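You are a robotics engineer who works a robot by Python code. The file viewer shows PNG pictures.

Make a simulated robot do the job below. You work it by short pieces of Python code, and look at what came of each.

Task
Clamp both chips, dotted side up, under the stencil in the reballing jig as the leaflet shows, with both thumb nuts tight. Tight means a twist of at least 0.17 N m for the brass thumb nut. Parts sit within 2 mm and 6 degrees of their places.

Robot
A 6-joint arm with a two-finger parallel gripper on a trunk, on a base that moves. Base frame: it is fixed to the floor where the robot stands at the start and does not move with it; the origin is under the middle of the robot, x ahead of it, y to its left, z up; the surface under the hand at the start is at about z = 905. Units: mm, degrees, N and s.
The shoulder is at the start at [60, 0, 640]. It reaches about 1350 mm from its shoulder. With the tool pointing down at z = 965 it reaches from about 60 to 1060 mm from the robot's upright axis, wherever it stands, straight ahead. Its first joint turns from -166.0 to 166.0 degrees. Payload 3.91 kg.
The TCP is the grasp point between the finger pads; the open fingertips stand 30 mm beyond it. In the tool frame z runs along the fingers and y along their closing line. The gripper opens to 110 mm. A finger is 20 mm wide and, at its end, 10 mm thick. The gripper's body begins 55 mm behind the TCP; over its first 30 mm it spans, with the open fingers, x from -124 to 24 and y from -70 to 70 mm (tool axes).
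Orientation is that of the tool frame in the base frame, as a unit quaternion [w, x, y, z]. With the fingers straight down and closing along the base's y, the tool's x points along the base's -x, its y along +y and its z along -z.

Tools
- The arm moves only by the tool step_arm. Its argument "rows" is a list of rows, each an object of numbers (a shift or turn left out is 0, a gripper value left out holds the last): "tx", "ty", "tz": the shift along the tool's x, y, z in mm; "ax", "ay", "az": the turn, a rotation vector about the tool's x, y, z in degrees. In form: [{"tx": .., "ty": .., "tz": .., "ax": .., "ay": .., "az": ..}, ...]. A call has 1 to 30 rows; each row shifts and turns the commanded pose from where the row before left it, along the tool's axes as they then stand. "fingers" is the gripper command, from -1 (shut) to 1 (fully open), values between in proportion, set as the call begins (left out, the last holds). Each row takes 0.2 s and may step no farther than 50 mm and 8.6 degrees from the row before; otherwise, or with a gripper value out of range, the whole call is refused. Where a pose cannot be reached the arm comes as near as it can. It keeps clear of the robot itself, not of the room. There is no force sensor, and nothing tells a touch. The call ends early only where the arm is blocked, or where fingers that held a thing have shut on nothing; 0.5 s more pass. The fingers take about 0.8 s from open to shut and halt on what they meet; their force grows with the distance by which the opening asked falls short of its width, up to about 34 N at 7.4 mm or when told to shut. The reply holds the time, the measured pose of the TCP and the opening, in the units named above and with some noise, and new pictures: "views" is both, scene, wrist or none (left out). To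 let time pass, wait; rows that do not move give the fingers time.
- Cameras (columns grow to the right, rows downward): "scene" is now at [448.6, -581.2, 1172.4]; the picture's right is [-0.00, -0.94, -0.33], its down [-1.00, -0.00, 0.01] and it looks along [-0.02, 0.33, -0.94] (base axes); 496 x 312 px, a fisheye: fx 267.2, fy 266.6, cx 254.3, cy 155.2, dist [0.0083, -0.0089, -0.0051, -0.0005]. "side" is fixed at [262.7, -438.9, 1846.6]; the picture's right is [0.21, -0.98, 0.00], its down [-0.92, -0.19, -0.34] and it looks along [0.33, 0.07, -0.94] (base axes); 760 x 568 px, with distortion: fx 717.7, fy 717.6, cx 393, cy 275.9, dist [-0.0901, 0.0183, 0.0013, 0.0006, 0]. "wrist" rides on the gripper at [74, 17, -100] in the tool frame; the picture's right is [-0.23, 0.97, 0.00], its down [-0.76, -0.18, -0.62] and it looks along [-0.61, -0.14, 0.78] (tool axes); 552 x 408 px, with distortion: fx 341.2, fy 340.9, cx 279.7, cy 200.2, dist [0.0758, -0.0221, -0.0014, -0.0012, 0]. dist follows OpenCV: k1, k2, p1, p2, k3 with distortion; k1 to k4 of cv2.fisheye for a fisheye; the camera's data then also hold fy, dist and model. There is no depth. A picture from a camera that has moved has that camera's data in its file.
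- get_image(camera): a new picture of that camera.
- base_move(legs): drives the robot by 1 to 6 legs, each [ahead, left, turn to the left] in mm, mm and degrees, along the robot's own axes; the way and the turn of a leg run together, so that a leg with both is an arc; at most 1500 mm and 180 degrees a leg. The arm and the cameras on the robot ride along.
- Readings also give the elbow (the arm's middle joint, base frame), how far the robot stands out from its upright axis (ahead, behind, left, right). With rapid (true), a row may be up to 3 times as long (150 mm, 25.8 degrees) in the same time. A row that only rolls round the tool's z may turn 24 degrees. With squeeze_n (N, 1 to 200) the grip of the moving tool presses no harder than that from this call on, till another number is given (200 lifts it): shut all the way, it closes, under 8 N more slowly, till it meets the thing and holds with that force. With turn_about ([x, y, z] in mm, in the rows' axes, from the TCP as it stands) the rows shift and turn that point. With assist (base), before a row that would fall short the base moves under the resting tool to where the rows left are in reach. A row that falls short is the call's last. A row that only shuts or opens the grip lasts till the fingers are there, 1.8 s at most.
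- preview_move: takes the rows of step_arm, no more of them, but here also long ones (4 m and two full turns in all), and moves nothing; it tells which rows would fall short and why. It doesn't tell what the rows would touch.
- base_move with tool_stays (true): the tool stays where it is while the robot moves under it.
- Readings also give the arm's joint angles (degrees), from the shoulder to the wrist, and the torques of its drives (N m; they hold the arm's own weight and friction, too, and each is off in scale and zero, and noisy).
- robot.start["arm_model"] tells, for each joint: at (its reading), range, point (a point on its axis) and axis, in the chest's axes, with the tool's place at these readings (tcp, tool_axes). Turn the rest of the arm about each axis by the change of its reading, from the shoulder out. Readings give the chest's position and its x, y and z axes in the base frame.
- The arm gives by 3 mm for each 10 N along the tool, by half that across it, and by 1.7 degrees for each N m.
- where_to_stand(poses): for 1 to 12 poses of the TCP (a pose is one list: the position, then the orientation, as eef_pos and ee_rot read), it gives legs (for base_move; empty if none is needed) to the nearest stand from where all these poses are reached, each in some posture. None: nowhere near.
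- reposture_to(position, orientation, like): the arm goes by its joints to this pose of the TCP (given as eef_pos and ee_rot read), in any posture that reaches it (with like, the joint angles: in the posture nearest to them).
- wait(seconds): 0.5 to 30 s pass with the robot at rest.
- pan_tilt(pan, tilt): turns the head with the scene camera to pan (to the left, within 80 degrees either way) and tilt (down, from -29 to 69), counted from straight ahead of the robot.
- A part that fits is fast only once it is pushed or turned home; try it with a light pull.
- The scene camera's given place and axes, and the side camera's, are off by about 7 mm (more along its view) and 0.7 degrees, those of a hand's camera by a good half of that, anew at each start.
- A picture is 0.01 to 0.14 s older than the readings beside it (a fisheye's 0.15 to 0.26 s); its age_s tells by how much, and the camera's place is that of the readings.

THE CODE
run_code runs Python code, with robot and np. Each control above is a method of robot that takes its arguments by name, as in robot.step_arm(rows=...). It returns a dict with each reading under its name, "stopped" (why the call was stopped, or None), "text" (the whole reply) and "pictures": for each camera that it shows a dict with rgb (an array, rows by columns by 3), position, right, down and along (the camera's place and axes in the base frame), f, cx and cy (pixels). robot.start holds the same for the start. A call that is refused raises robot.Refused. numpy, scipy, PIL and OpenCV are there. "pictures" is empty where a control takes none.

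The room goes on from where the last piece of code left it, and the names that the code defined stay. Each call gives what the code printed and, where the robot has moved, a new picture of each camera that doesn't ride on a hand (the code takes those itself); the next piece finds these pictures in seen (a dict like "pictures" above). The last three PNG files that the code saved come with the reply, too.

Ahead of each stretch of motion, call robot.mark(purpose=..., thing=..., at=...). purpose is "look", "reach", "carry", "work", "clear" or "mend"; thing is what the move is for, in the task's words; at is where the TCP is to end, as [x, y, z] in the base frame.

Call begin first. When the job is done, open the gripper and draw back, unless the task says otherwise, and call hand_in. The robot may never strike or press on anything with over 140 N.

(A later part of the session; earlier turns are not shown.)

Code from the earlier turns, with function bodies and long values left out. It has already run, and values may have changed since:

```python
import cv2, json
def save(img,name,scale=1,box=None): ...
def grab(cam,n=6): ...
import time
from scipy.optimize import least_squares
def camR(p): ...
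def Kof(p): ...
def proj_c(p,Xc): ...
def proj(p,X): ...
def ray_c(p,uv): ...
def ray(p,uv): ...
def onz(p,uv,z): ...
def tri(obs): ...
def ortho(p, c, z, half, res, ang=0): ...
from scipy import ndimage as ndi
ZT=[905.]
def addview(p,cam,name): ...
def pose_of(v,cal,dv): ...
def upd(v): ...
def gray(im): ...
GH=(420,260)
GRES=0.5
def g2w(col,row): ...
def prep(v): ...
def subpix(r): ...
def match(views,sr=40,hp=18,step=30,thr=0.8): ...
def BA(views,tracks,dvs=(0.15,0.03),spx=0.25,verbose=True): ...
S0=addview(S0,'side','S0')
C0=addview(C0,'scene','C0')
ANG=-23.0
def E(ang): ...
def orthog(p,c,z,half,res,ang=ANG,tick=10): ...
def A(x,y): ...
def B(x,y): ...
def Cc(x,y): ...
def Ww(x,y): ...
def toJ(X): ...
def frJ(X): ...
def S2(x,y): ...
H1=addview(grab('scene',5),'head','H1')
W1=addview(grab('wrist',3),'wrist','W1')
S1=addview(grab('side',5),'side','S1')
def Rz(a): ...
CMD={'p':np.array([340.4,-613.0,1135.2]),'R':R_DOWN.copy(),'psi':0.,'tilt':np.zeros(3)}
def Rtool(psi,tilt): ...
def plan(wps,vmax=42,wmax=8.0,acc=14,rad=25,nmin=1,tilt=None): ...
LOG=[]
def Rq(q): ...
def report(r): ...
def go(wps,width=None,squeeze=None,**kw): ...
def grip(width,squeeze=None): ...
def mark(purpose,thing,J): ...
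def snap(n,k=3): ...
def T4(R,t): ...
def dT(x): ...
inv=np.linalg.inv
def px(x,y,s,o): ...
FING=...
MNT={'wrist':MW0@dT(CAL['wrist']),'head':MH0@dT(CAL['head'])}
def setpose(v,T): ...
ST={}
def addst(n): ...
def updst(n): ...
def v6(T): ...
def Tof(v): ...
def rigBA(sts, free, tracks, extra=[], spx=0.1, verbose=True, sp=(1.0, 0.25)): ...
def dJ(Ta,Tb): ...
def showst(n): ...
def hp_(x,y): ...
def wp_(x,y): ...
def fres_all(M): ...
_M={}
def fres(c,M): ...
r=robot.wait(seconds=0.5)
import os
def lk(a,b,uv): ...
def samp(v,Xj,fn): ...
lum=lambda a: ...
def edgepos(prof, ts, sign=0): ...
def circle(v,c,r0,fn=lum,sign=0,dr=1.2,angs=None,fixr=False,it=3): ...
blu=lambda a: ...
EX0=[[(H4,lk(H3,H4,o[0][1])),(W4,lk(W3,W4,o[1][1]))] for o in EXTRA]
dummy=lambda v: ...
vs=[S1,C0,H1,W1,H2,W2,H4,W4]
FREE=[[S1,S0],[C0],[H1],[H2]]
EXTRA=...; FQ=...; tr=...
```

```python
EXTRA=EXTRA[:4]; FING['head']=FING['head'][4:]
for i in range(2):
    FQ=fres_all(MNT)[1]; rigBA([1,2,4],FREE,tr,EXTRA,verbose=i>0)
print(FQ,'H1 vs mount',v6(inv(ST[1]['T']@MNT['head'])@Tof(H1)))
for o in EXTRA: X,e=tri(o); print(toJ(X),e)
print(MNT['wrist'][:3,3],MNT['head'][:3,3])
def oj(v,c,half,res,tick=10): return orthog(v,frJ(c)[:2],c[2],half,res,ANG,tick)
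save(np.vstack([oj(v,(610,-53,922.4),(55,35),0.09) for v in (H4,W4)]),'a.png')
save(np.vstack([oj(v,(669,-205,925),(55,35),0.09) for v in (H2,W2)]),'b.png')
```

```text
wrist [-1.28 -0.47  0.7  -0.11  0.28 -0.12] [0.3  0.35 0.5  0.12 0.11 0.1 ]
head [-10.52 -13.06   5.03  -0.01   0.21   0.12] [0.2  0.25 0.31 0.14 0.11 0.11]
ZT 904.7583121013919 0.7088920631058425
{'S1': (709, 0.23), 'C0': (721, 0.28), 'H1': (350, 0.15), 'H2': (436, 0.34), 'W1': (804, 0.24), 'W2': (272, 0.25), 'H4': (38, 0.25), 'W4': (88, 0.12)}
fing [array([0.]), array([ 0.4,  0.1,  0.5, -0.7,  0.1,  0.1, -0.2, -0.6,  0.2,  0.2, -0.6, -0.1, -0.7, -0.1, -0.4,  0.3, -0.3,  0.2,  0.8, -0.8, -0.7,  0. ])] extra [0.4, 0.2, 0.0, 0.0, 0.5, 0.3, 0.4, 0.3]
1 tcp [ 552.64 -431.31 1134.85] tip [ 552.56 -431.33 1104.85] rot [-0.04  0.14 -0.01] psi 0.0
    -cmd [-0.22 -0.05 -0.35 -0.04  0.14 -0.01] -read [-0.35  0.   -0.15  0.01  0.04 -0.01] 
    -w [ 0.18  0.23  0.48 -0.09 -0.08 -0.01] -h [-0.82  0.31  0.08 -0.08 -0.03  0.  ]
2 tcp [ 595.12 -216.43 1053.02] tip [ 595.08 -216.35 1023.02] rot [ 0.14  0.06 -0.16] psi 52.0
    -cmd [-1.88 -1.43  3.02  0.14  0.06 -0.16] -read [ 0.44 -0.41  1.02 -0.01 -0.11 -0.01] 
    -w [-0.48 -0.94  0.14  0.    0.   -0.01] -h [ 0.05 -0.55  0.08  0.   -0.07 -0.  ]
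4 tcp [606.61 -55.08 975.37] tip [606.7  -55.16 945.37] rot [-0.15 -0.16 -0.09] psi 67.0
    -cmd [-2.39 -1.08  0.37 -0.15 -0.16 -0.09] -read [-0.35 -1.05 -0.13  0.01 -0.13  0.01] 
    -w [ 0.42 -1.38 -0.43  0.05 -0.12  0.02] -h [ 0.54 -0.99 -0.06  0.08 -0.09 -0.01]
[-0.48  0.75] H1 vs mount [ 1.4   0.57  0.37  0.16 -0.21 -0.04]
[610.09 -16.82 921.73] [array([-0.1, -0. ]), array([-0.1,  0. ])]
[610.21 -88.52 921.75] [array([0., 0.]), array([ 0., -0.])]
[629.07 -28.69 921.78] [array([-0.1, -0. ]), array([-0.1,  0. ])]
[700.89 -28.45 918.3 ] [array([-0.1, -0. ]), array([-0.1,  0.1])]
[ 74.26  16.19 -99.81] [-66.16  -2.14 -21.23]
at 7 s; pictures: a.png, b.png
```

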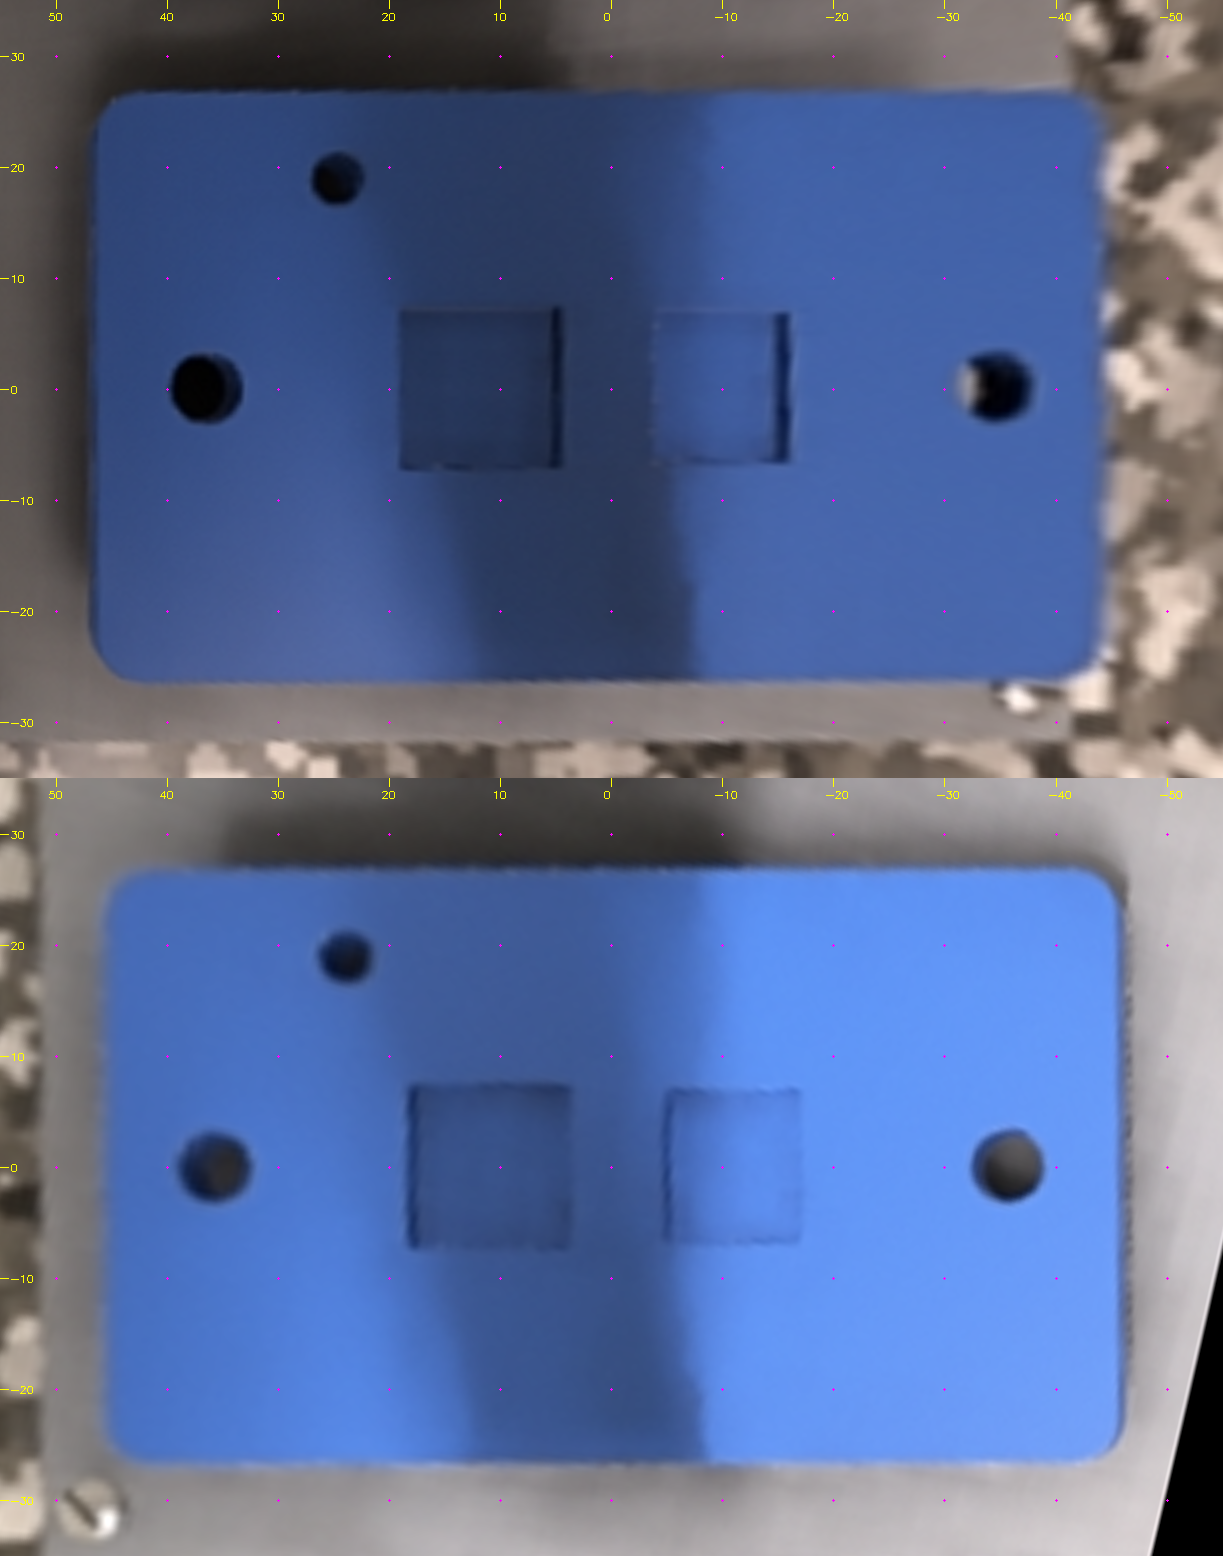

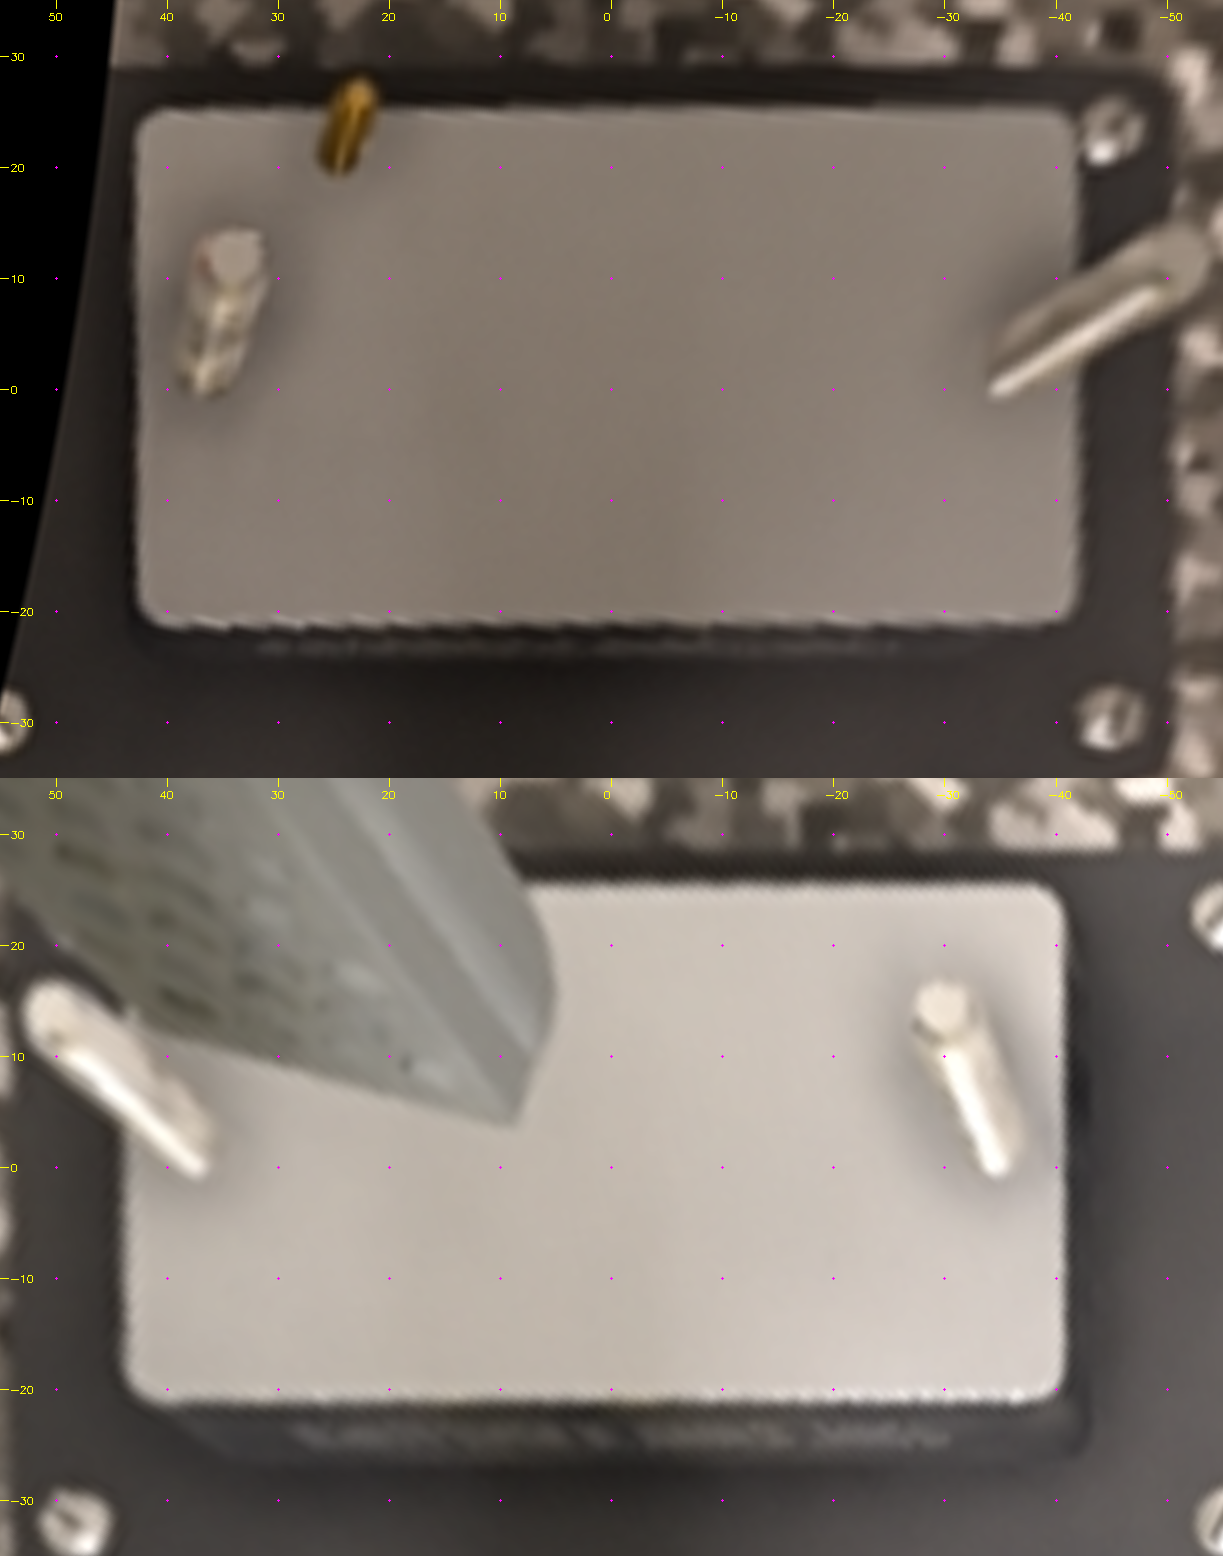

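```python
def snap(n,k=3,wait=0.5,show=True):
    if wait: report(robot.wait(seconds=wait))
    h=addview(grab('scene',k),'head','H%s'%n); w=addview(grab('wrist',k),'wrist','W%s'%n)
    for v in (h,w): v['cmd']=dict(CMD); v['read']={a:b for a,b in LOG[-1][1].items() if a!='pictures'}
    globals()['H%s'%n]=h; globals()['W%s'%n]=w; addst(n)
    if show: save(h['rgb'],'h.png',2.5); save(w['rgb'],'w.png',2.2)
    return h,w
r=go([(612.4,-51.6,944.8,67.15)],acc=8,tilt=frJ([0.1,0.1,0]))
r=grip(0,squeeze=20)
snap(5)
```

```text
t 8.0 stopped None cmd [612.4 -51.6 944.8] 67.15 read [610.48 -50.8  945.4 ] rot err [ 0.06 -0.07  0.17] grip 63.9
  q [30.8, -3.1, 0.0, 106.5, 0.2, 76.5, -98.2] tau [-0.54, -24.23, -0.92, -22.62, 0.18, 0.08, 0.19] head [-6.5, 29.7]
   ["joints allow a turn about the tool's z of: [270.0, -70.0]"]
t 8.7 stopped None cmd [612.4 -51.6 944.8] 67.15 read [610.98 -50.7  945.5 ] rot err [0.03 0.09 0.17] grip 53.3
  q [30.8, -3.0, 0.0, 106.4, 0.2, 76.7, -98.1] tau [-0.72, -23.66, -0.93, -22.53, 0.27, 0.09, 0.25] head [-6.5, 29.7]
   ["joints allow a turn about the tool's z of: [270.0, -70.0]"]
t 9.2 stopped None cmd [612.4 -51.6 944.8] 67.15 read [610.9  -51.28 946.2 ] rot err [0.03 0.09 0.17] grip 53.3
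  q [30.8, -3.0, 0.0, 106.4, 0.2, 76.7, -98.1] tau [0.15, -24.76, -0.79, -22.15, 0.15, 0.1, 0.23] head [-6.5, 29.7]
at 9 s; pictures: scene, side, h.png, w.png
```

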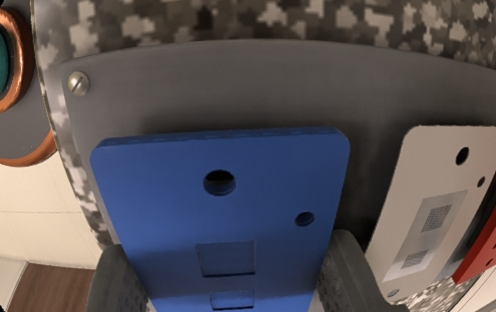

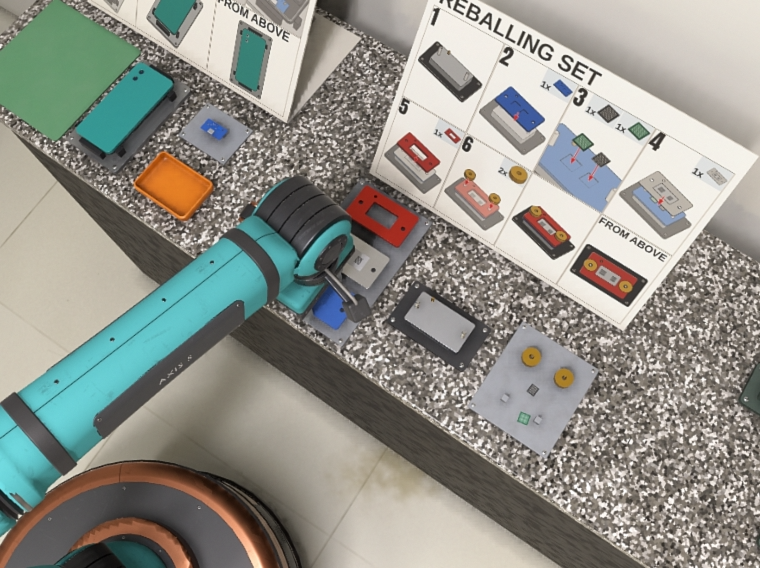

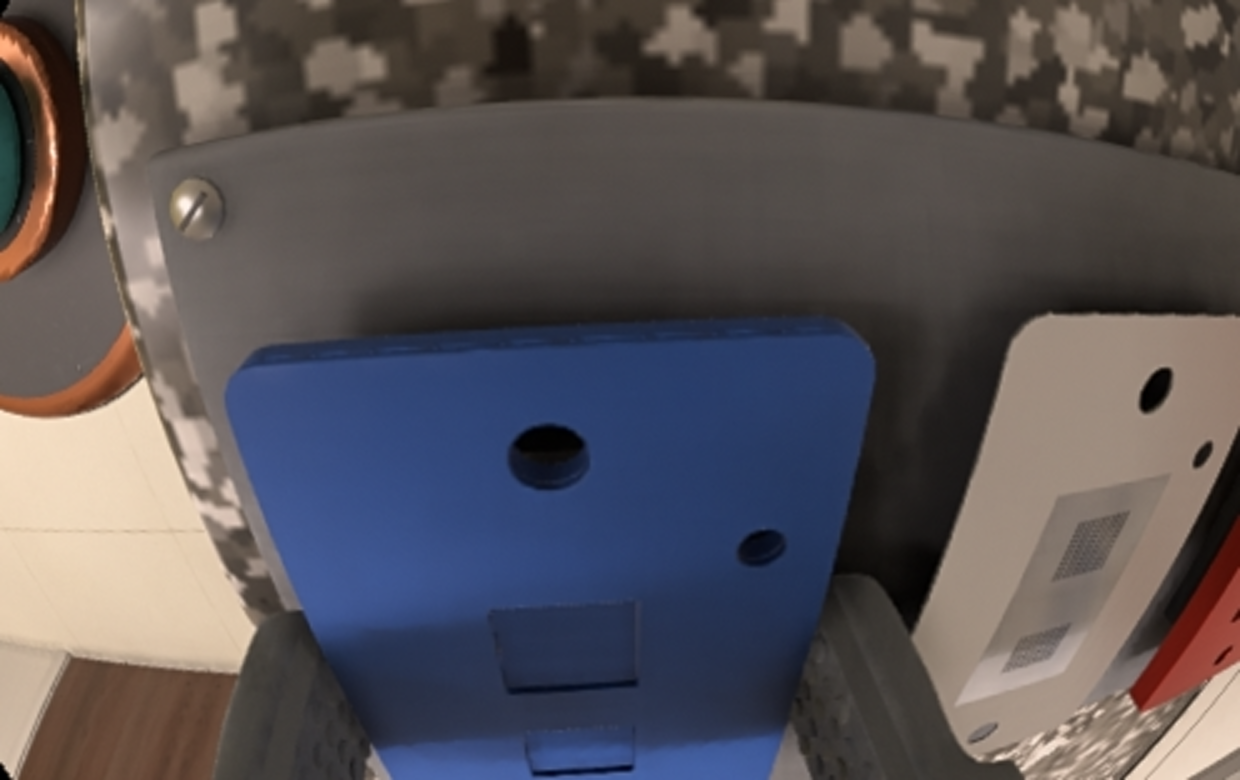

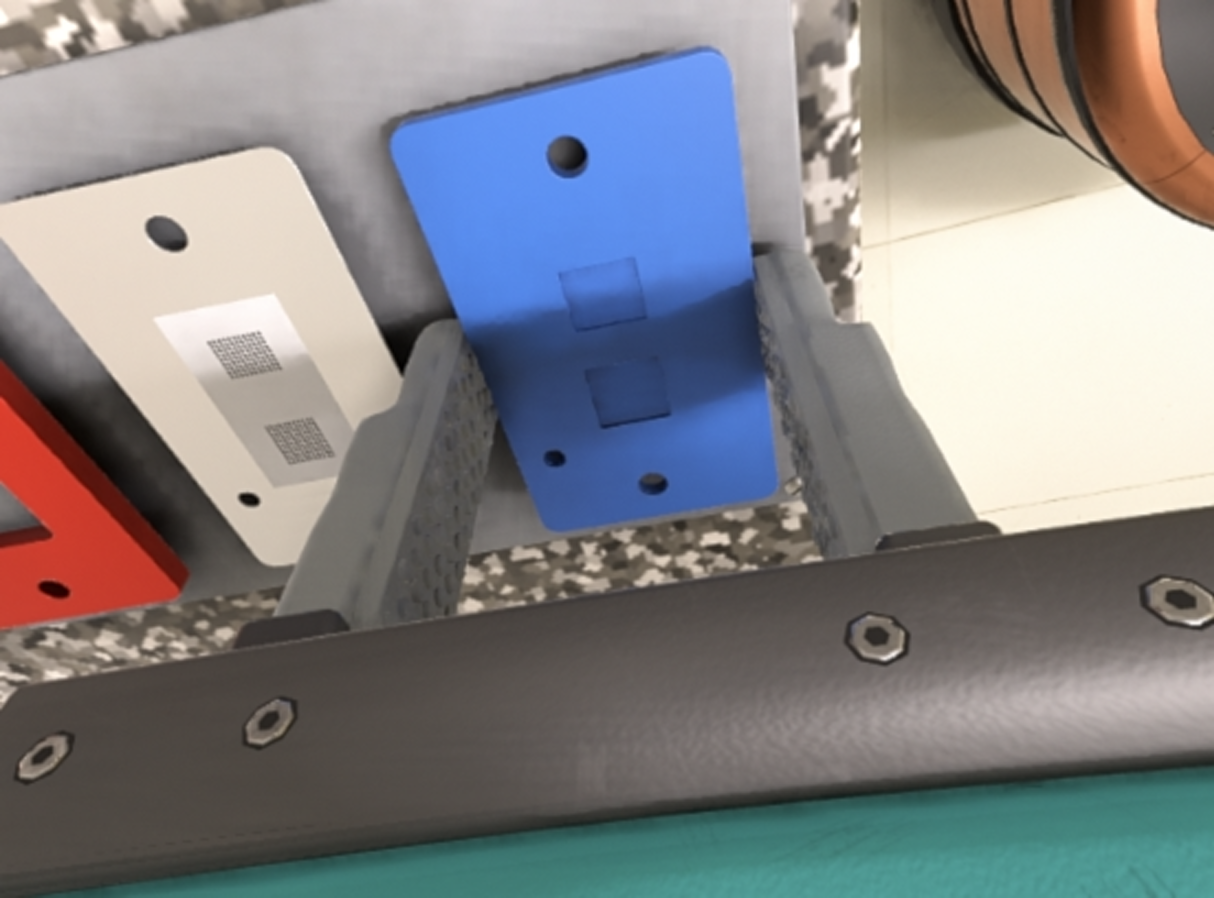

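```python
import warnings; warnings.filterwarnings('ignore')
REFS=[]
rr_,cc_=np.mgrid[0:int(2*GH[1]/GRES),0:int(2*GH[0]/GRES)]; GX=g2w(cc_,rr_); GJ=toJ(GX)
def boxm(u0,u1,v0,v1): return (GJ[...,0]>u0)&(GJ[...,0]<u1)&(GJ[...,1]>v0)&(GJ[...,1]<v1)
GOK=(GJ[...,0]>572)&~boxm(570,792,-115,10)&~boxm(634,708,-267,-142)&~boxm(598,738,-413,-295)&~boxm(800,2000,-420,8)
def gsdmap(v):
    d=GX-v['position']; L=np.linalg.norm(d,axis=-1); return L/v['f']/np.sqrt(np.abs(d[...,2])/L)
HP=12
def prep2(v):
    g,ok=prep(v); return g,cv2.blur((ok&GOK).astype(np.float32),(2*HP+5,2*HP+5))>0.995,gsdmap(v)
def setrefs(vs_):
    REFS.clear(); REFS.extend([prep2(v) for v in vs_])
setrefs(vs)
def locate(n,verbose=True,srs=(14,4,3)):
    s=ST[n]
    for sr in srs:
        obs={}
        for k in 'hw':
            v=s[k]; g,ok,gs=prep2(v); ok=ok&(gs<1.3); o=[]
            ok[:40]=False;ok[-40:]=False;ok[:,:40]=False;ok[:,-40:]=False
            for r,c in np.argwhere(ok[::10,::10])*10:
                cand=sorted([R_ for R_ in REFS if R_[1][r,c] and R_[2][r,c]<1.7],key=lambda R_:R_[2][r,c])[:3]
                best=None
                for R_ in cand:
                    q=subpix(cv2.matchTemplate(R_[0][r-HP-sr:r+HP+sr+1,c-HP-sr:c+HP+sr+1],g[r-HP:r+HP+1,c-HP:c+HP+1],cv2.TM_CCOEFF_NORMED))
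                    if q is not None and q[2]>0.86 and (best is None or q[2]>best[2]): best=q+(R_[2][r,c],)
                if best: o.append(np.r_[g2w(np.array(c+best[0]-sr),np.array(r+best[1]-sr))[:2],(GX[r,c]-v['position'])@camR(v),1/(0.06*np.hypot(gs[r,c],best[3]))])
            obs[k]=np.array(o).reshape(-1,6)
        def f(x):
            T=s['Tr']@dT(x); out=[]
            for k,c in (('h','head'),('w','wrist')):
                P=T@MNT[c]; o=obs[k]; d=o[:,2:5]@P[:3,:3].T; out.append(((P[:2,3]+d[:,:2]*((ZT[0]-P[2,3])/d[:,2])[:,None]-o[:,:2])*o[:,5:]).ravel())
            return np.concatenate(out+[x/np.repeat([1.5,.2],3)])
        q=least_squares(f,v6(inv(s['Tr'])@s['T']),loss='soft_l1'); q=least_squares(f,q.x,loss='cauchy')
        s['T']=s['Tr']@dT(q.x); updst(n)
    if verbose:
        print('pts',len(obs['h']),len(obs['w']),'med',np.round(np.median(np.abs(q.fun)),2),'sig',2*np.sqrt(np.diag(inv(q.jac.T@q.jac)))); showst(n)
def hole(views,c,r0,fn=blu,sign=1,dr=1.2,verbose=True,**kw):
    X=np.array(c,float)
    for it in range(2):
        o=[];info=[]
        for v in views:
            c_,r_,e=circle(v,X,r0,fn,sign,dr=dr if it==0 else 0.8,**kw); o.append((v,proj(v,frJ(c_)))); info.append((round(r_,2),round(e,3)))
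        X,e=tri(o); X=toJ(X)
    if verbose: print('  hole',X,[tuple(map(float,i)) for i in info],e)
    return X
def rect(views,c,hu,hv,yaw=0,fn=lum,sign=0,dr=1.5,cut=5,fix=(),sides=None,it=3,n=25):
    x=np.array([c[0],c[1],c[2],yaw,hu,hv],float); x0=x.copy()
    for i in range(it):
        Rm=Rz(x[3]); O=[]
        for vi,v in enumerate(views):
            for si,(ax,sg) in enumerate(((0,1),(0,-1),(1,1),(1,-1))):
                if sides is not None and si not in sides[vi]: continue
                nrm=Rm[:,ax]*sg; tg=Rm[:,1-ax]; L=x[5-ax]-cut; ts=np.linspace(-dr,dr,41)
                base=x[:3]+nrm*x[4+ax]+np.linspace(-L,L,n)[:,None]*tg
                uv=proj(v,frJ(base)); Hh,Ww_=v['rgb'].shape[:2]; ins=(uv[:,0]>3)&(uv[:,0]<Ww_-4)&(uv[:,1]>3)&(uv[:,1]<Hh-4)
                if ins.sum()<3: continue
                base=base[ins]; e,st=edgepos(samp(v,base[:,None,:]+ts[None,:,None]*nrm,fn),ts,sign)
                k=st>0.4*np.percentile(st,80); cp=toJ(v['position']); O.append((ax,sg,cp,base[k]+e[k,None]*nrm-cp))
        def f(y):
            Rm=Rz(y[3]); return np.concatenate([((cp+d*((y[2]-cp[2])/d[:,2])[:,None]-y[:3])@Rm[:,ax]*sg-y[4+ax])/0.08 for ax,sg,cp,d in O])
        fr=[j for j in range(6) if j not in fix]
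        def g(q):
            y=x.copy(); y[fr]=q; return f(y)
        q=least_squares(g,x[fr],loss='soft_l1'); q=least_squares(g,q.x,loss='cauchy'); x[fr]=q.x; dr=max(dr*0.7,0.7)
    print('  rect',x,'med',np.round(np.median(np.abs(q.fun))*0.08,3),len(q.fun)); return x
t=time.time(); locate(5); print(time.time()-t)
hs=[hole([H5,W5],c,r0) for c,r0 in (((610.1,-16.8,921.75),3.2),((610.2,-88.5,921.75),3.2),((629,-28.7,921.75),2.3))if c[1]>-80]
print(circle(W5,(610.2,-88.5,921.75),3.2,blu,1))
rect([H5,W5],(610.15,-52.7,921.75),27,46,fn=lambda a:a[...,2]-a[...,0],sides=[(0,1),(0,1,2)],fix=(2,5))
JB=rect([H2,W2],(671.1,-204.2,926.7),23,42,sign=-1)
rect([H2,W2,C0,S1],(671.1,-204.2,926.7),23,42,sign=-1,dr=3)
for z in (946,947,948,949,950):
    print(z,[toJ(onz(v,proj(v,frJ(q)),z)[0])[:2] for v,q in ((H2,(669+11.8,-205+33.6,925)),(W2,(669+14.3,-205-29.9,925)))])
```

```text
pts 2 58 med 9.34 sig [3.  3.  3.  0.4 0.4 0.4]
5 tcp [610.9  -51.28 946.2 ] tip [610.8  -51.21 916.2 ] rot [0.13 0.19 0.17] psi 67.15
    -cmd [-1.5   0.32  1.4   0.03  0.09  0.17] -read [-0. -0. -0. -0.  0.  0.] 
    -w [-0.08 -1.43  0.87 -0.05  0.01  0.15] -h [ 0.53 -0.98  1.27 -0.11 -0.08  0.02]
2.511936664581299
  hole [610.76 -16.34 923.56] [(3.28, 0.032), (3.19, 0.019)] [array([-0.3, -0. ]), array([-0.1,  0. ])]
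  hole [629.77 -28.2  923.64] [(2.37, 0.02), (2.27, 0.055)] [array([-0.2, -0. ]), array([-0.1,  0. ])]
(array([611.19, -87.46, 921.75]), np.float64(3.28322211633676), 0.02574638007918424)
Traceback (most recent call last):
  File "code18", line 71, in <module>
    rect([H5,W5],(610.15,-52.7,921.75),27,46,fn=lambda a:a[...,2]-a[...,0],sides=[(0,1),(0,1,2)],fix=(2,5))
    ~~~~^^^^^^^^^^^^^^^^^^^^^^^^^^^^^^^^^^^^^^^^^^^^^^^^^^^^^^^^^^^^^^^^^^^^^^^^^^^^^^^^^^^^^^^^^^^^^^^^^^^
  File "code18", line 66, in rect
    q=least_squares(g,x[fr],loss='soft_l1'); q=least_squares(g,q.x,loss='cauchy'); x[fr]=q.x; dr=max(dr*0.7,0.7)
  File "code18", line 65, in g
    y=x.copy(); y[fr]=q; return f(y)
                                ~^^^
  File "code18", line 62, in f
    Rm=Rz(y[3]); return np.concatenate([((cp+d*((y[2]-cp[2])/d[:,2])[:,None]-y[:3])@Rm[:,ax]*sg-y[4+ax])/0.08 for ax,sg,cp,d in O])
                        ~~~~~~~~~~~~~~^^^^^^^^^^^^^^^^^^^^^^^^^^^^^^^^^^^^^^^^^^^^^^^^^^^^^^^^^^^^^^^^^^^^^^^^^^^^^^^^^^^^^^^^^^^^^
ValueError: need at least one array to concatenate
at 9 s; pictures: none, as the robot has not moved
```

```python
from types import SimpleNamespace
def least_squares(f,x0,loss='linear',**kw):
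    x=np.array(x0,float)
    for it in range(10):
        r0=f(x); J=np.array([(f(x+1e-4*e_)-r0)/1e-4 for e_ in np.eye(len(x))]).T
        w={'linear':np.ones(len(r0)),'soft_l1':(1+r0**2)**-.25,'cauchy':(1+r0**2)**-.5}[loss]
        Jw=J*w[:,None]; x=x-np.linalg.solve(Jw.T@Jw+1e-3*np.eye(len(x)),Jw.T@(r0*w))
    return SimpleNamespace(x=x,fun=f(x),jac=Jw)
locate(5)
hs=[hole([H5,W5],c,r0) for c,r0 in (((610.1,-16.8,921.75),3.2),((629,-28.7,921.75),2.3))]
print(circle(W5,(610.2,-88.5,hs[0][2]),3.2,blu,1))
JB=rect([H2,W2],(671.1,-204.2,926.7),23,42,sign=-1)
rect([H2,W2,C0,S1],(671.1,-204.2,926.7),23,42,sign=-1,dr=3)
for z in (946,947,948,949,950):
    print(z,[toJ(onz(v,proj(v,frJ(q)),z)[0])[:2] for v,q in ((H2,(669+11.8,-205+33.6,925)),(W2,(669+14.3,-205-29.9,925)))])
rect([H5,W5],(610.15,-52.7,921.75),27,46,fn=lambda a:a[...,2]-a[...,0],sides=[(0,1),(0,1,2)],fix=(2,5))
```

```text
pts 2 73 med 0.27 sig [0.18 0.07 0.29 0.03 0.21 0.04]
5 tcp [610.88 -51.14 944.9 ] tip [610.8  -50.99 914.9 ] rot [0.29 0.14 0.1 ] psi 67.15
    -cmd [-1.52  0.46  0.1   0.19  0.04  0.1 ] -read [-0.02  0.14 -1.3   0.16 -0.05 -0.06] 
    -w [-0.1  -1.29 -0.42  0.11 -0.04  0.08] -h [ 0.51 -0.84 -0.03  0.05 -0.13 -0.04]
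  hole [610.8  -16.13 922.36] [(3.28, 0.031), (3.19, 0.02)] [array([-0.3, -0. ]), array([-0.1,  0. ])]
  hole [629.79 -28.02 922.43] [(2.36, 0.019), (2.27, 0.055)] [array([-0.2, -0. ]), array([-0.1,  0. ])]
(array([610.89, -87.88, 922.36]), np.float64(3.2322971510602434), 0.024267655727734927)
  rect [ 670.39 -204.08  926.65    0.11   23.09   41.95] med 0.061 172
  rect [ 670.34 -204.06  926.68    0.07   23.11   41.98] med 0.085 370
946 [array([ 671.49, -168.85]), array([ 671.95, -239.44])]
947 [array([ 671.05, -168.73]), array([ 671.4 , -239.66])]
948 [array([ 670.61, -168.61]), array([ 670.86, -239.87])]
949 [array([ 670.16, -168.48]), array([ 670.32, -240.09])]
950 [array([ 669.72, -168.36]), array([ 669.78, -240.3 ])]
  rect [610.95 -51.68 921.75   0.12  27.06  46.  ] med 0.037 91
at 9 s; pictures: none, as the robot has not moved
```

```python
def holeobs(views,c,r0,fn=blu,sign=1,dr=1.0):
    o=[]
    for v in views:
        c_,r_,e=circle(v,c,r0,fn,sign,dr=dr); c_,r_,e=circle(v,c_,r0,fn,sign,dr=0.7)
        print(v['name'],c_,round(r_,2),round(e,3))
        if e<0.08: o.append((v,proj(v,frJ(c_))))
    return o
EXTRA=EXTRA[:3]+[holeobs([H4,W4,H5,W5],(700.9,-28.3,918.4),2.3),holeobs([H5,W5],hs[0],3.2),holeobs([H5,W5],hs[1],2.3),holeobs([H4,H5],(682,-16.3,918.4),3.2),holeobs([W2,W4,W5],(682.4,-88,918.4),3.2)]
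vs=[S1,C0,H1,W1,H2,W2,H4,W4,H5,W5]
_prep=prep
def prep(v):
    g,ok=_prep(v); return g,ok&GOK
tr=match(vs,sr=4,step=14,hp=13); print(len(tr))
for i in range(2):
    FQ=fres_all(MNT)[1]; rigBA([1,2,4,5],FREE,tr,EXTRA,verbose=i>0,spx=0.05)
print(FQ)
for o in EXTRA: X,e=tri(o); print(toJ(X),e)
setrefs(vs)
JB=rect([H2,W2],(670.4,-204.1,926.7),23,42,sign=-1)
a=toJ(onz(H5,[hp_(550,343)],tri(EXTRA[4])[0][2])[0]); d=toJ(ray(H5,hp_(550,327))[0]); cp=toJ(H5['position']); print(a,cp+d*(a[1]-cp[1])/d[1])
```

```text
H4 [700.86 -28.41 918.4 ] 2.22 0.043
W4 [700.75 -28.56 918.4 ] 2.12 0.02
H5 [700.8  -28.27 918.4 ] 2.27 0.047
W5 [700.7  -28.51 918.4 ] 2.16 0.025
H5 [610.85 -16.14 922.36] 3.28 0.031
W5 [610.75 -16.13 922.36] 3.19 0.018
H5 [629.84 -28.03 922.43] 2.36 0.019
W5 [629.76 -28.03 922.43] 2.28 0.055
H4 [681.86 -16.54 918.4 ] 3.12 0.032
H5 [681.74 -16.37 918.4 ] 3.1 0.06
W2 [682.   -88.45 918.4 ] 2.88 0.035
W4 [681.86 -88.32 918.4 ] 3.17 0.028
W5 [681.74 -88.31 918.4 ] 3.18 0.037
1428
wrist [-1.25 -0.57  1.28 -0.12  0.27 -0.12] [0.27 0.32 0.41 0.11 0.1  0.09]
head [-10.56 -12.81   5.38   0.05   0.21   0.13] [0.17 0.2  0.26 0.12 0.09 0.1 ]
ZT 905.5068605560261 0.5722566128281842
{'S1': (864, 0.43), 'C0': (830, 0.45), 'H1': (441, 0.33), 'H2': (491, 0.59), 'W1': (1060, 0.51), 'W2': (291, 0.37), 'H4': (62, 0.39), 'W4': (132, 0.27), 'H5': (1, 0.3), 'W5': (26, 0.28)}
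fing [array([0.]), array([ 0.2,  0.1,  0.3, -0.7,  0.3,  0. , -0.1, -0.6,  0.4,  0.2, -0.5, -0.2, -0.9, -0.1, -0.3,  0.3, -0.3,  0.3,  0.8, -0.9, -0.6,  0. ])] extra [0.4, 0.2, 0.1, 0.1, 0.4, 0.2, 0.2, 0.3, 0.4, 0.2, 0.9, 0.4, 0.4, 0.2, 0.1, 0.1, 0.1, 0.0, 0.2]
1 tcp [ 552.85 -430.29 1134.59] tip [ 552.77 -430.3  1104.59] rot [-0.03  0.15 -0.  ] psi 0.0
    -cmd [-0.01  0.98 -0.61 -0.03  0.15 -0.  ] -read [-0.14  1.03 -0.41  0.01  0.04 -0.  ] 
    -w [ 0.39  1.26  0.21 -0.09 -0.07 -0.  ] -h [-0.61  1.33 -0.18 -0.08 -0.02  0.01]
2 tcp [ 595.1  -216.32 1053.21] tip [ 595.06 -216.25 1023.21] rot [ 0.13  0.08 -0.15] psi 52.0
    -cmd [-1.9  -1.32  3.21  0.13  0.08 -0.15] -read [ 0.43 -0.31  1.21 -0.02 -0.09 -0.  ] 
    -w [-0.49 -0.84  0.33 -0.01  0.02 -0.01] -h [ 0.03 -0.44  0.27 -0.01 -0.05  0.01]
4 tcp [606.53 -55.68 975.98] tip [606.61 -55.79 945.98] rot [-0.21 -0.15 -0.08] psi 67.0
    -cmd [-2.47 -1.68  0.98 -0.21 -0.15 -0.08] -read [-0.43 -1.65  0.48 -0.05 -0.11  0.02] 
    -w [ 0.34 -1.97  0.18 -0.01 -0.11  0.03] -h [ 0.46 -1.59  0.54  0.02 -0.08  0.  ]
5 tcp [610.81 -51.85 945.7 ] tip [610.72 -51.73 915.7 ] rot [0.23 0.17 0.13] psi 67.15
    -cmd [-1.59 -0.25  0.9   0.13  0.07  0.13] -read [-0.09 -0.57 -0.5   0.1  -0.02 -0.04] 
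    -w [-0.17 -2.    0.37  0.05 -0.01  0.11] -h [ 0.43 -1.55  0.77 -0.01 -0.1  -0.01]
[-0.53  0.59]
[609.97 -17.65 922.43] [array([-0.1, -0. ]), array([-0.1,  0. ])]
[610.1  -89.02 922.44] [array([0., 0.]), array([ 0., -0.])]
[628.87 -29.46 922.48] [array([-0.1, -0. ]), array([-0.1,  0. ])]
[700.38 -29.21 919.02] [array([-0.1, -0. ]), array([-0. ,  0.1]), array([-0.1,  0. ]), array([-0.1,  0. ])]
[610.69 -17.04 923.14] [array([-0.3, -0. ]), array([-0.1,  0. ])]
[629.61 -28.86 923.19] [array([-0.1, -0. ]), array([-0.1,  0. ])]
[681.59 -17.42 918.93] [array([ 0., -0.]), array([-0.,  0.])]
[681.66 -88.75 918.82] [array([ 0., -0.]), array([ 0., -0.]), array([-0.,  0.])]
  rect [ 670.   -204.07  927.3     0.12   22.98   41.76] med 0.061 172
[611.5   -6.85 923.14] [611.49  -6.85 920.28]
at 9 s; pictures: none, as the robot has not moved
```

```python
mark('carry','blue chip plate',(670.4,-203.3,955))
r=go([(612.4,-53,1000,67.15),(672.2,-203,1000,67.15),(672.2,-203,980,67.15)],rad=35,vmax=36,acc=10)
snap(6); locate(6)
```

```text
t 11.6 stopped None cmd [ 672.2 -203.   980. ] 67.15 read [ 668.49 -204.35  980.8 ] rot err [0.09 0.19 0.17] grip 53.3
  q [43.5, 5.6, 0.0, 93.0, 0.2, 81.6, -110.8] tau [0.06, -33.47, -1.02, -22.54, 0.21, 0.0, 0.19] head [-6.5, 29.7]
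   ["joints allow a turn about the tool's z of: [280.0, -60.0]"]
t 12.1 stopped None cmd [ 672.2 -203.   980. ] 67.15 read [ 668.67 -204.27  982.1 ] rot err [0.03 0.09 0.17] grip 53.3
  q [43.5, 5.6, 0.0, 93.1, 0.2, 81.5, -110.8] tau [-0.22, -34.22, -0.89, -22.21, 0.25, 0.04, 0.22] head [-6.5, 29.7]
pts 386 359 med 0.46 sig [0.02 0.02 0.01 0.01 0.01 0.  ]
6 tcp [ 668.37 -204.05  981.94] tip [ 668.26 -203.91  951.94] rot [0.26 0.2  0.12] psi 67.15
    -cmd [-3.83 -1.05  1.94  0.16  0.1   0.12] -read [-0.3   0.22 -0.16  0.13  0.01 -0.04] 
    -w [-0.26 -0.21  1.5   0.06 -0.06 -0.08] -h [-0.17 -0.6   1.31  0.02 -0.08 -0.02]
at 12 s; pictures: scene, side, h.png, w.png
```

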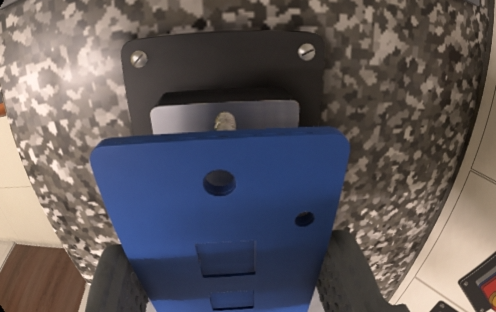

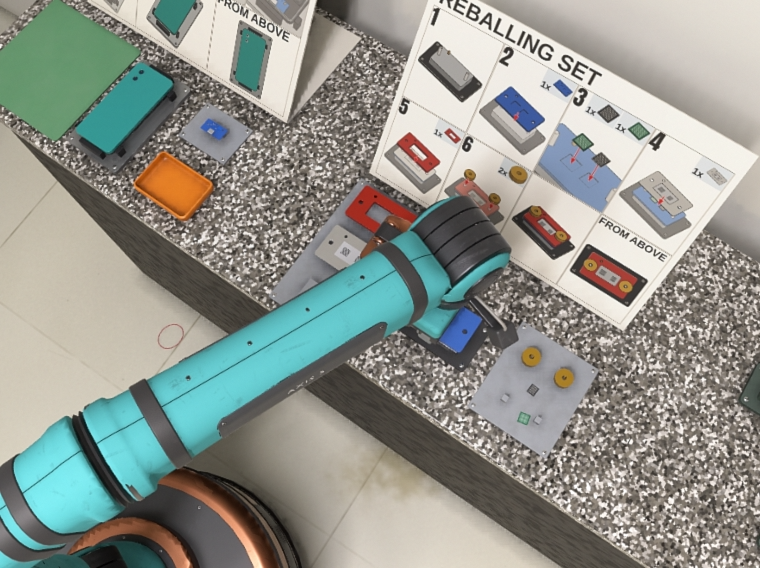

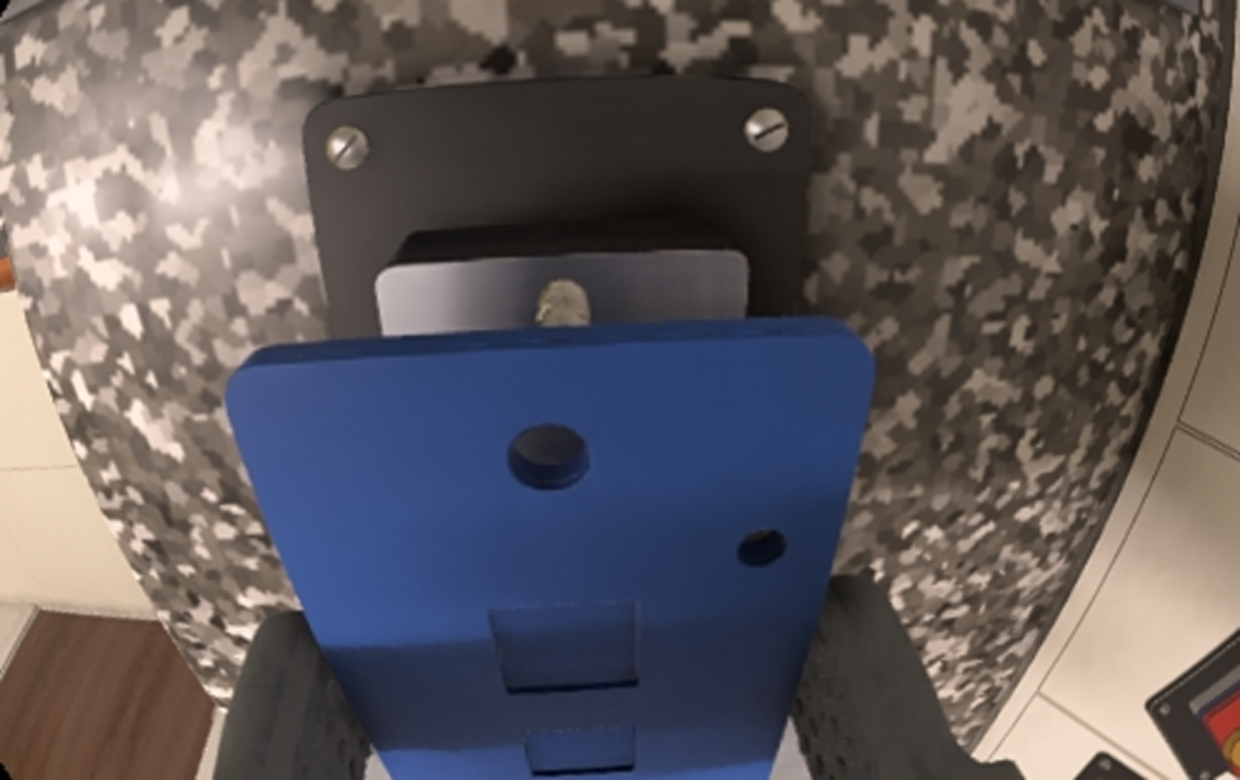

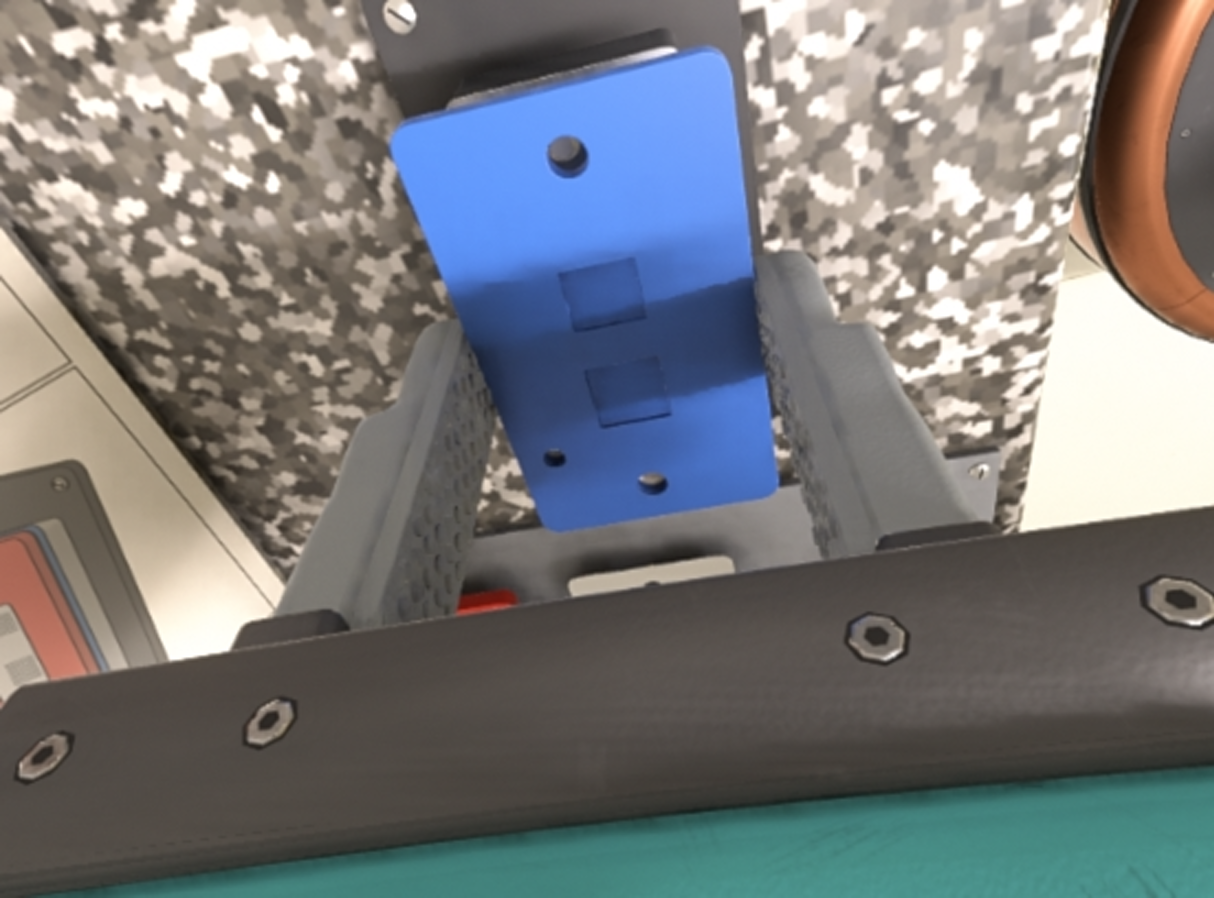

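```python
import inspect
src=inspect.getsource(rigBA)
src=src.replace("        ex=[]\n","        ex=[];XS=[]\n").replace("X=np.linalg.solve(A_,b); ex+=","X=np.linalg.solve(A_,b); XS.append(X); ex+=").replace("        if full: return e,ex","        ex+=[np.array([(np.linalg.norm(XS[a]-XS[b])-d)/0.1]) for a,b,d in DIST]\n        if full: return e,ex")
exec(src); DIST=[(0,1,72),(6,7,72)]
vs=[S1,C0,H1,W1,H2,W2,H4,W4,H5,W5,H6,W6]
tr=match(vs,sr=4,step=14,hp=13); print(len(tr))
for i in range(2):
    FQ=fres_all(MNT)[1]; rigBA([1,2,4,5,6],FREE,tr,EXTRA,verbose=i>0,spx=0.05)
print(FQ,MNT['wrist'][:3,3],MNT['head'][:3,3])
for o in EXTRA: X,e=tri(o); print(toJ(X),e)
GX=g2w(cc_,rr_); setrefs(vs)
JB=rect([H2,W2],(670.4,-204.1,926.7),23,42,sign=-1)
def tool2J(n,X): T=ST[n]['T']; return toJ(np.asarray(X,float)@T[:3,:3].T+T[:3,3])
def J2tool(n,X): T=ST[n]['T']; return (frJ(X)-T[:3,3])@T[:3,:3]
hA=J2tool(5,toJ(tri(EXTRA[4])[0])); print('hA tool',hA)
a=hole([H6,W6],tool2J(6,hA),3.2)
print(circle(W6,tool2J(6,hA+[72,0,0]),3.2,blu,1))
save(np.vstack([oj(v,JB[:3],(55,35),0.09) for v in (H6,W6)]),'b.png')
```

```text
1420
wrist [-1.35 -0.43  0.19 -0.14  0.29 -0.11] [0.26 0.29 0.19 0.1  0.09 0.09]
head [-10.46 -13.03   4.81   0.07   0.18   0.14] [0.16 0.16 0.16 0.1  0.09 0.09]
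ZT 905.1317724268412 0.4693463190137442
{'S1': (868, 0.46), 'C0': (816, 0.5), 'H1': (440, 0.34), 'H2': (493, 0.65), 'W1': (1035, 0.5), 'W2': (290, 0.38), 'H4': (61, 0.5), 'W4': (126, 0.29), 'W5': (29, 0.35), 'H6': (193, 0.46), 'W6': (163, 0.43)}
fing [array([0.]), array([ 0.8, -0. ,  0.6, -0.8, -0.2,  0.1, -0.2, -0.6,  0.3,  0.1, -0.6, -0.2, -0.5, -0.2, -0.4,  0.4, -0.3,  0.3,  1.1, -0.8, -0.5,  0.1])] extra [0.3, 0.1, 0.3, 0.3, 0.2, 0.1, 0.1, 0.2, 0.3, 0.0, 0.7, 0.3, 0.2, 0.1, 0.0, 0.0, 0.2, 0.2, 0.3, 1.1, 0.5]
1 tcp [ 552.55 -431.92 1135.45] tip [ 552.48 -431.95 1105.45] rot [-0.05  0.15 -0.01] psi 0.0
    -cmd [-0.3  -0.66  0.25 -0.05  0.15 -0.01] -read [-0.43 -0.6   0.45 -0.01  0.04 -0.01] 
    -w [ 0.1  -0.37  1.07 -0.11 -0.07 -0.01] -h [-0.9  -0.3   0.68 -0.1  -0.02 -0.  ]
2 tcp [ 595.03 -216.5  1053.54] tip [ 595.   -216.44 1023.54] rot [ 0.12  0.05 -0.16] psi 52.0
    -cmd [-1.97 -1.5   3.54  0.12  0.05 -0.16] -read [ 0.35 -0.49  1.54 -0.03 -0.12 -0.01] 
    -w [-0.56 -1.01  0.66 -0.03 -0.01 -0.01] -h [-0.04 -0.62  0.6  -0.03 -0.08  0.  ]
4 tcp [606.61 -54.76 975.88] tip [606.7  -54.89 945.88] rot [-0.25 -0.16 -0.06] psi 67.0
    -cmd [-2.39 -0.76  0.88 -0.25 -0.16 -0.06] -read [-0.35 -0.73  0.38 -0.09 -0.13  0.03] 
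    -w [ 0.42 -1.05  0.08 -0.04 -0.13  0.04] -h [ 0.54 -0.67  0.45 -0.01 -0.1   0.02]
5 tcp [610.93 -50.97 945.46] tip [610.84 -50.87 915.46] rot [0.19 0.18 0.16] psi 67.15
    -cmd [-1.47  0.63  0.66  0.09  0.08  0.16] -read [ 0.03  0.31 -0.74  0.06 -0.01 -0.01] 
    -w [-0.04 -1.12  0.13  0.01 -0.01  0.14] -h [ 0.56 -0.67  0.53 -0.05 -0.09  0.01]
6 tcp [ 668.84 -204.15  981.14] tip [ 668.75 -204.03  951.14] rot [0.24 0.18 0.13] psi 67.15
    -cmd [-3.36 -1.15  1.14  0.14  0.08  0.13] -read [ 0.17  0.12 -0.96  0.11 -0.01 -0.03] 
    -w [ 0.22 -0.32  0.7   0.04 -0.08 -0.07] -h [ 0.31 -0.7   0.51  0.   -0.1  -0.01]
[-0.46  0.86] [  74.56   16.18 -100.23] [-66.25  -2.17 -21.44]
[610.09 -16.46 922.16] [array([-0.1, -0. ]), array([-0.,  0.])]
[610.23 -88.35 922.17] [array([0.1, 0. ]), array([ 0.1, -0. ])]
[629.13 -28.35 922.21] [array([-0.1, -0. ]), array([-0.,  0.])]
[701.14 -28.11 918.76] [array([0., 0.]), array([-0. ,  0.1]), array([-0.1, -0. ]), array([ 0., -0.])]
[610.82 -15.9  922.94] [array([-0.2, -0. ]), array([-0.1,  0. ])]
[629.87 -27.8  922.99] [array([-0., -0.]), array([-0.,  0.])]
[682.02 -16.17 918.8 ] [array([-0.,  0.]), array([ 0., -0.])]
[682.26 -88.12 918.66] [array([-0.,  0.]), array([-0. , -0.1]), array([0.1, 0. ])]
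  rect [ 670.51 -204.18  927.08    0.12   23.15   42.05] med 0.06 172
hA tool [-34.99  -0.14  22.63]
  hole [ 668.69 -169.04  958.63] [(3.33, 0.022), (3.16, 0.062)] [array([-0.3, -0. ]), array([-0.1,  0. ])]
(array([ 668.89, -240.93,  958.35]), np.float64(3.269679304970549), 0.031569582714436245)
at 12 s; pictures: b.png
```

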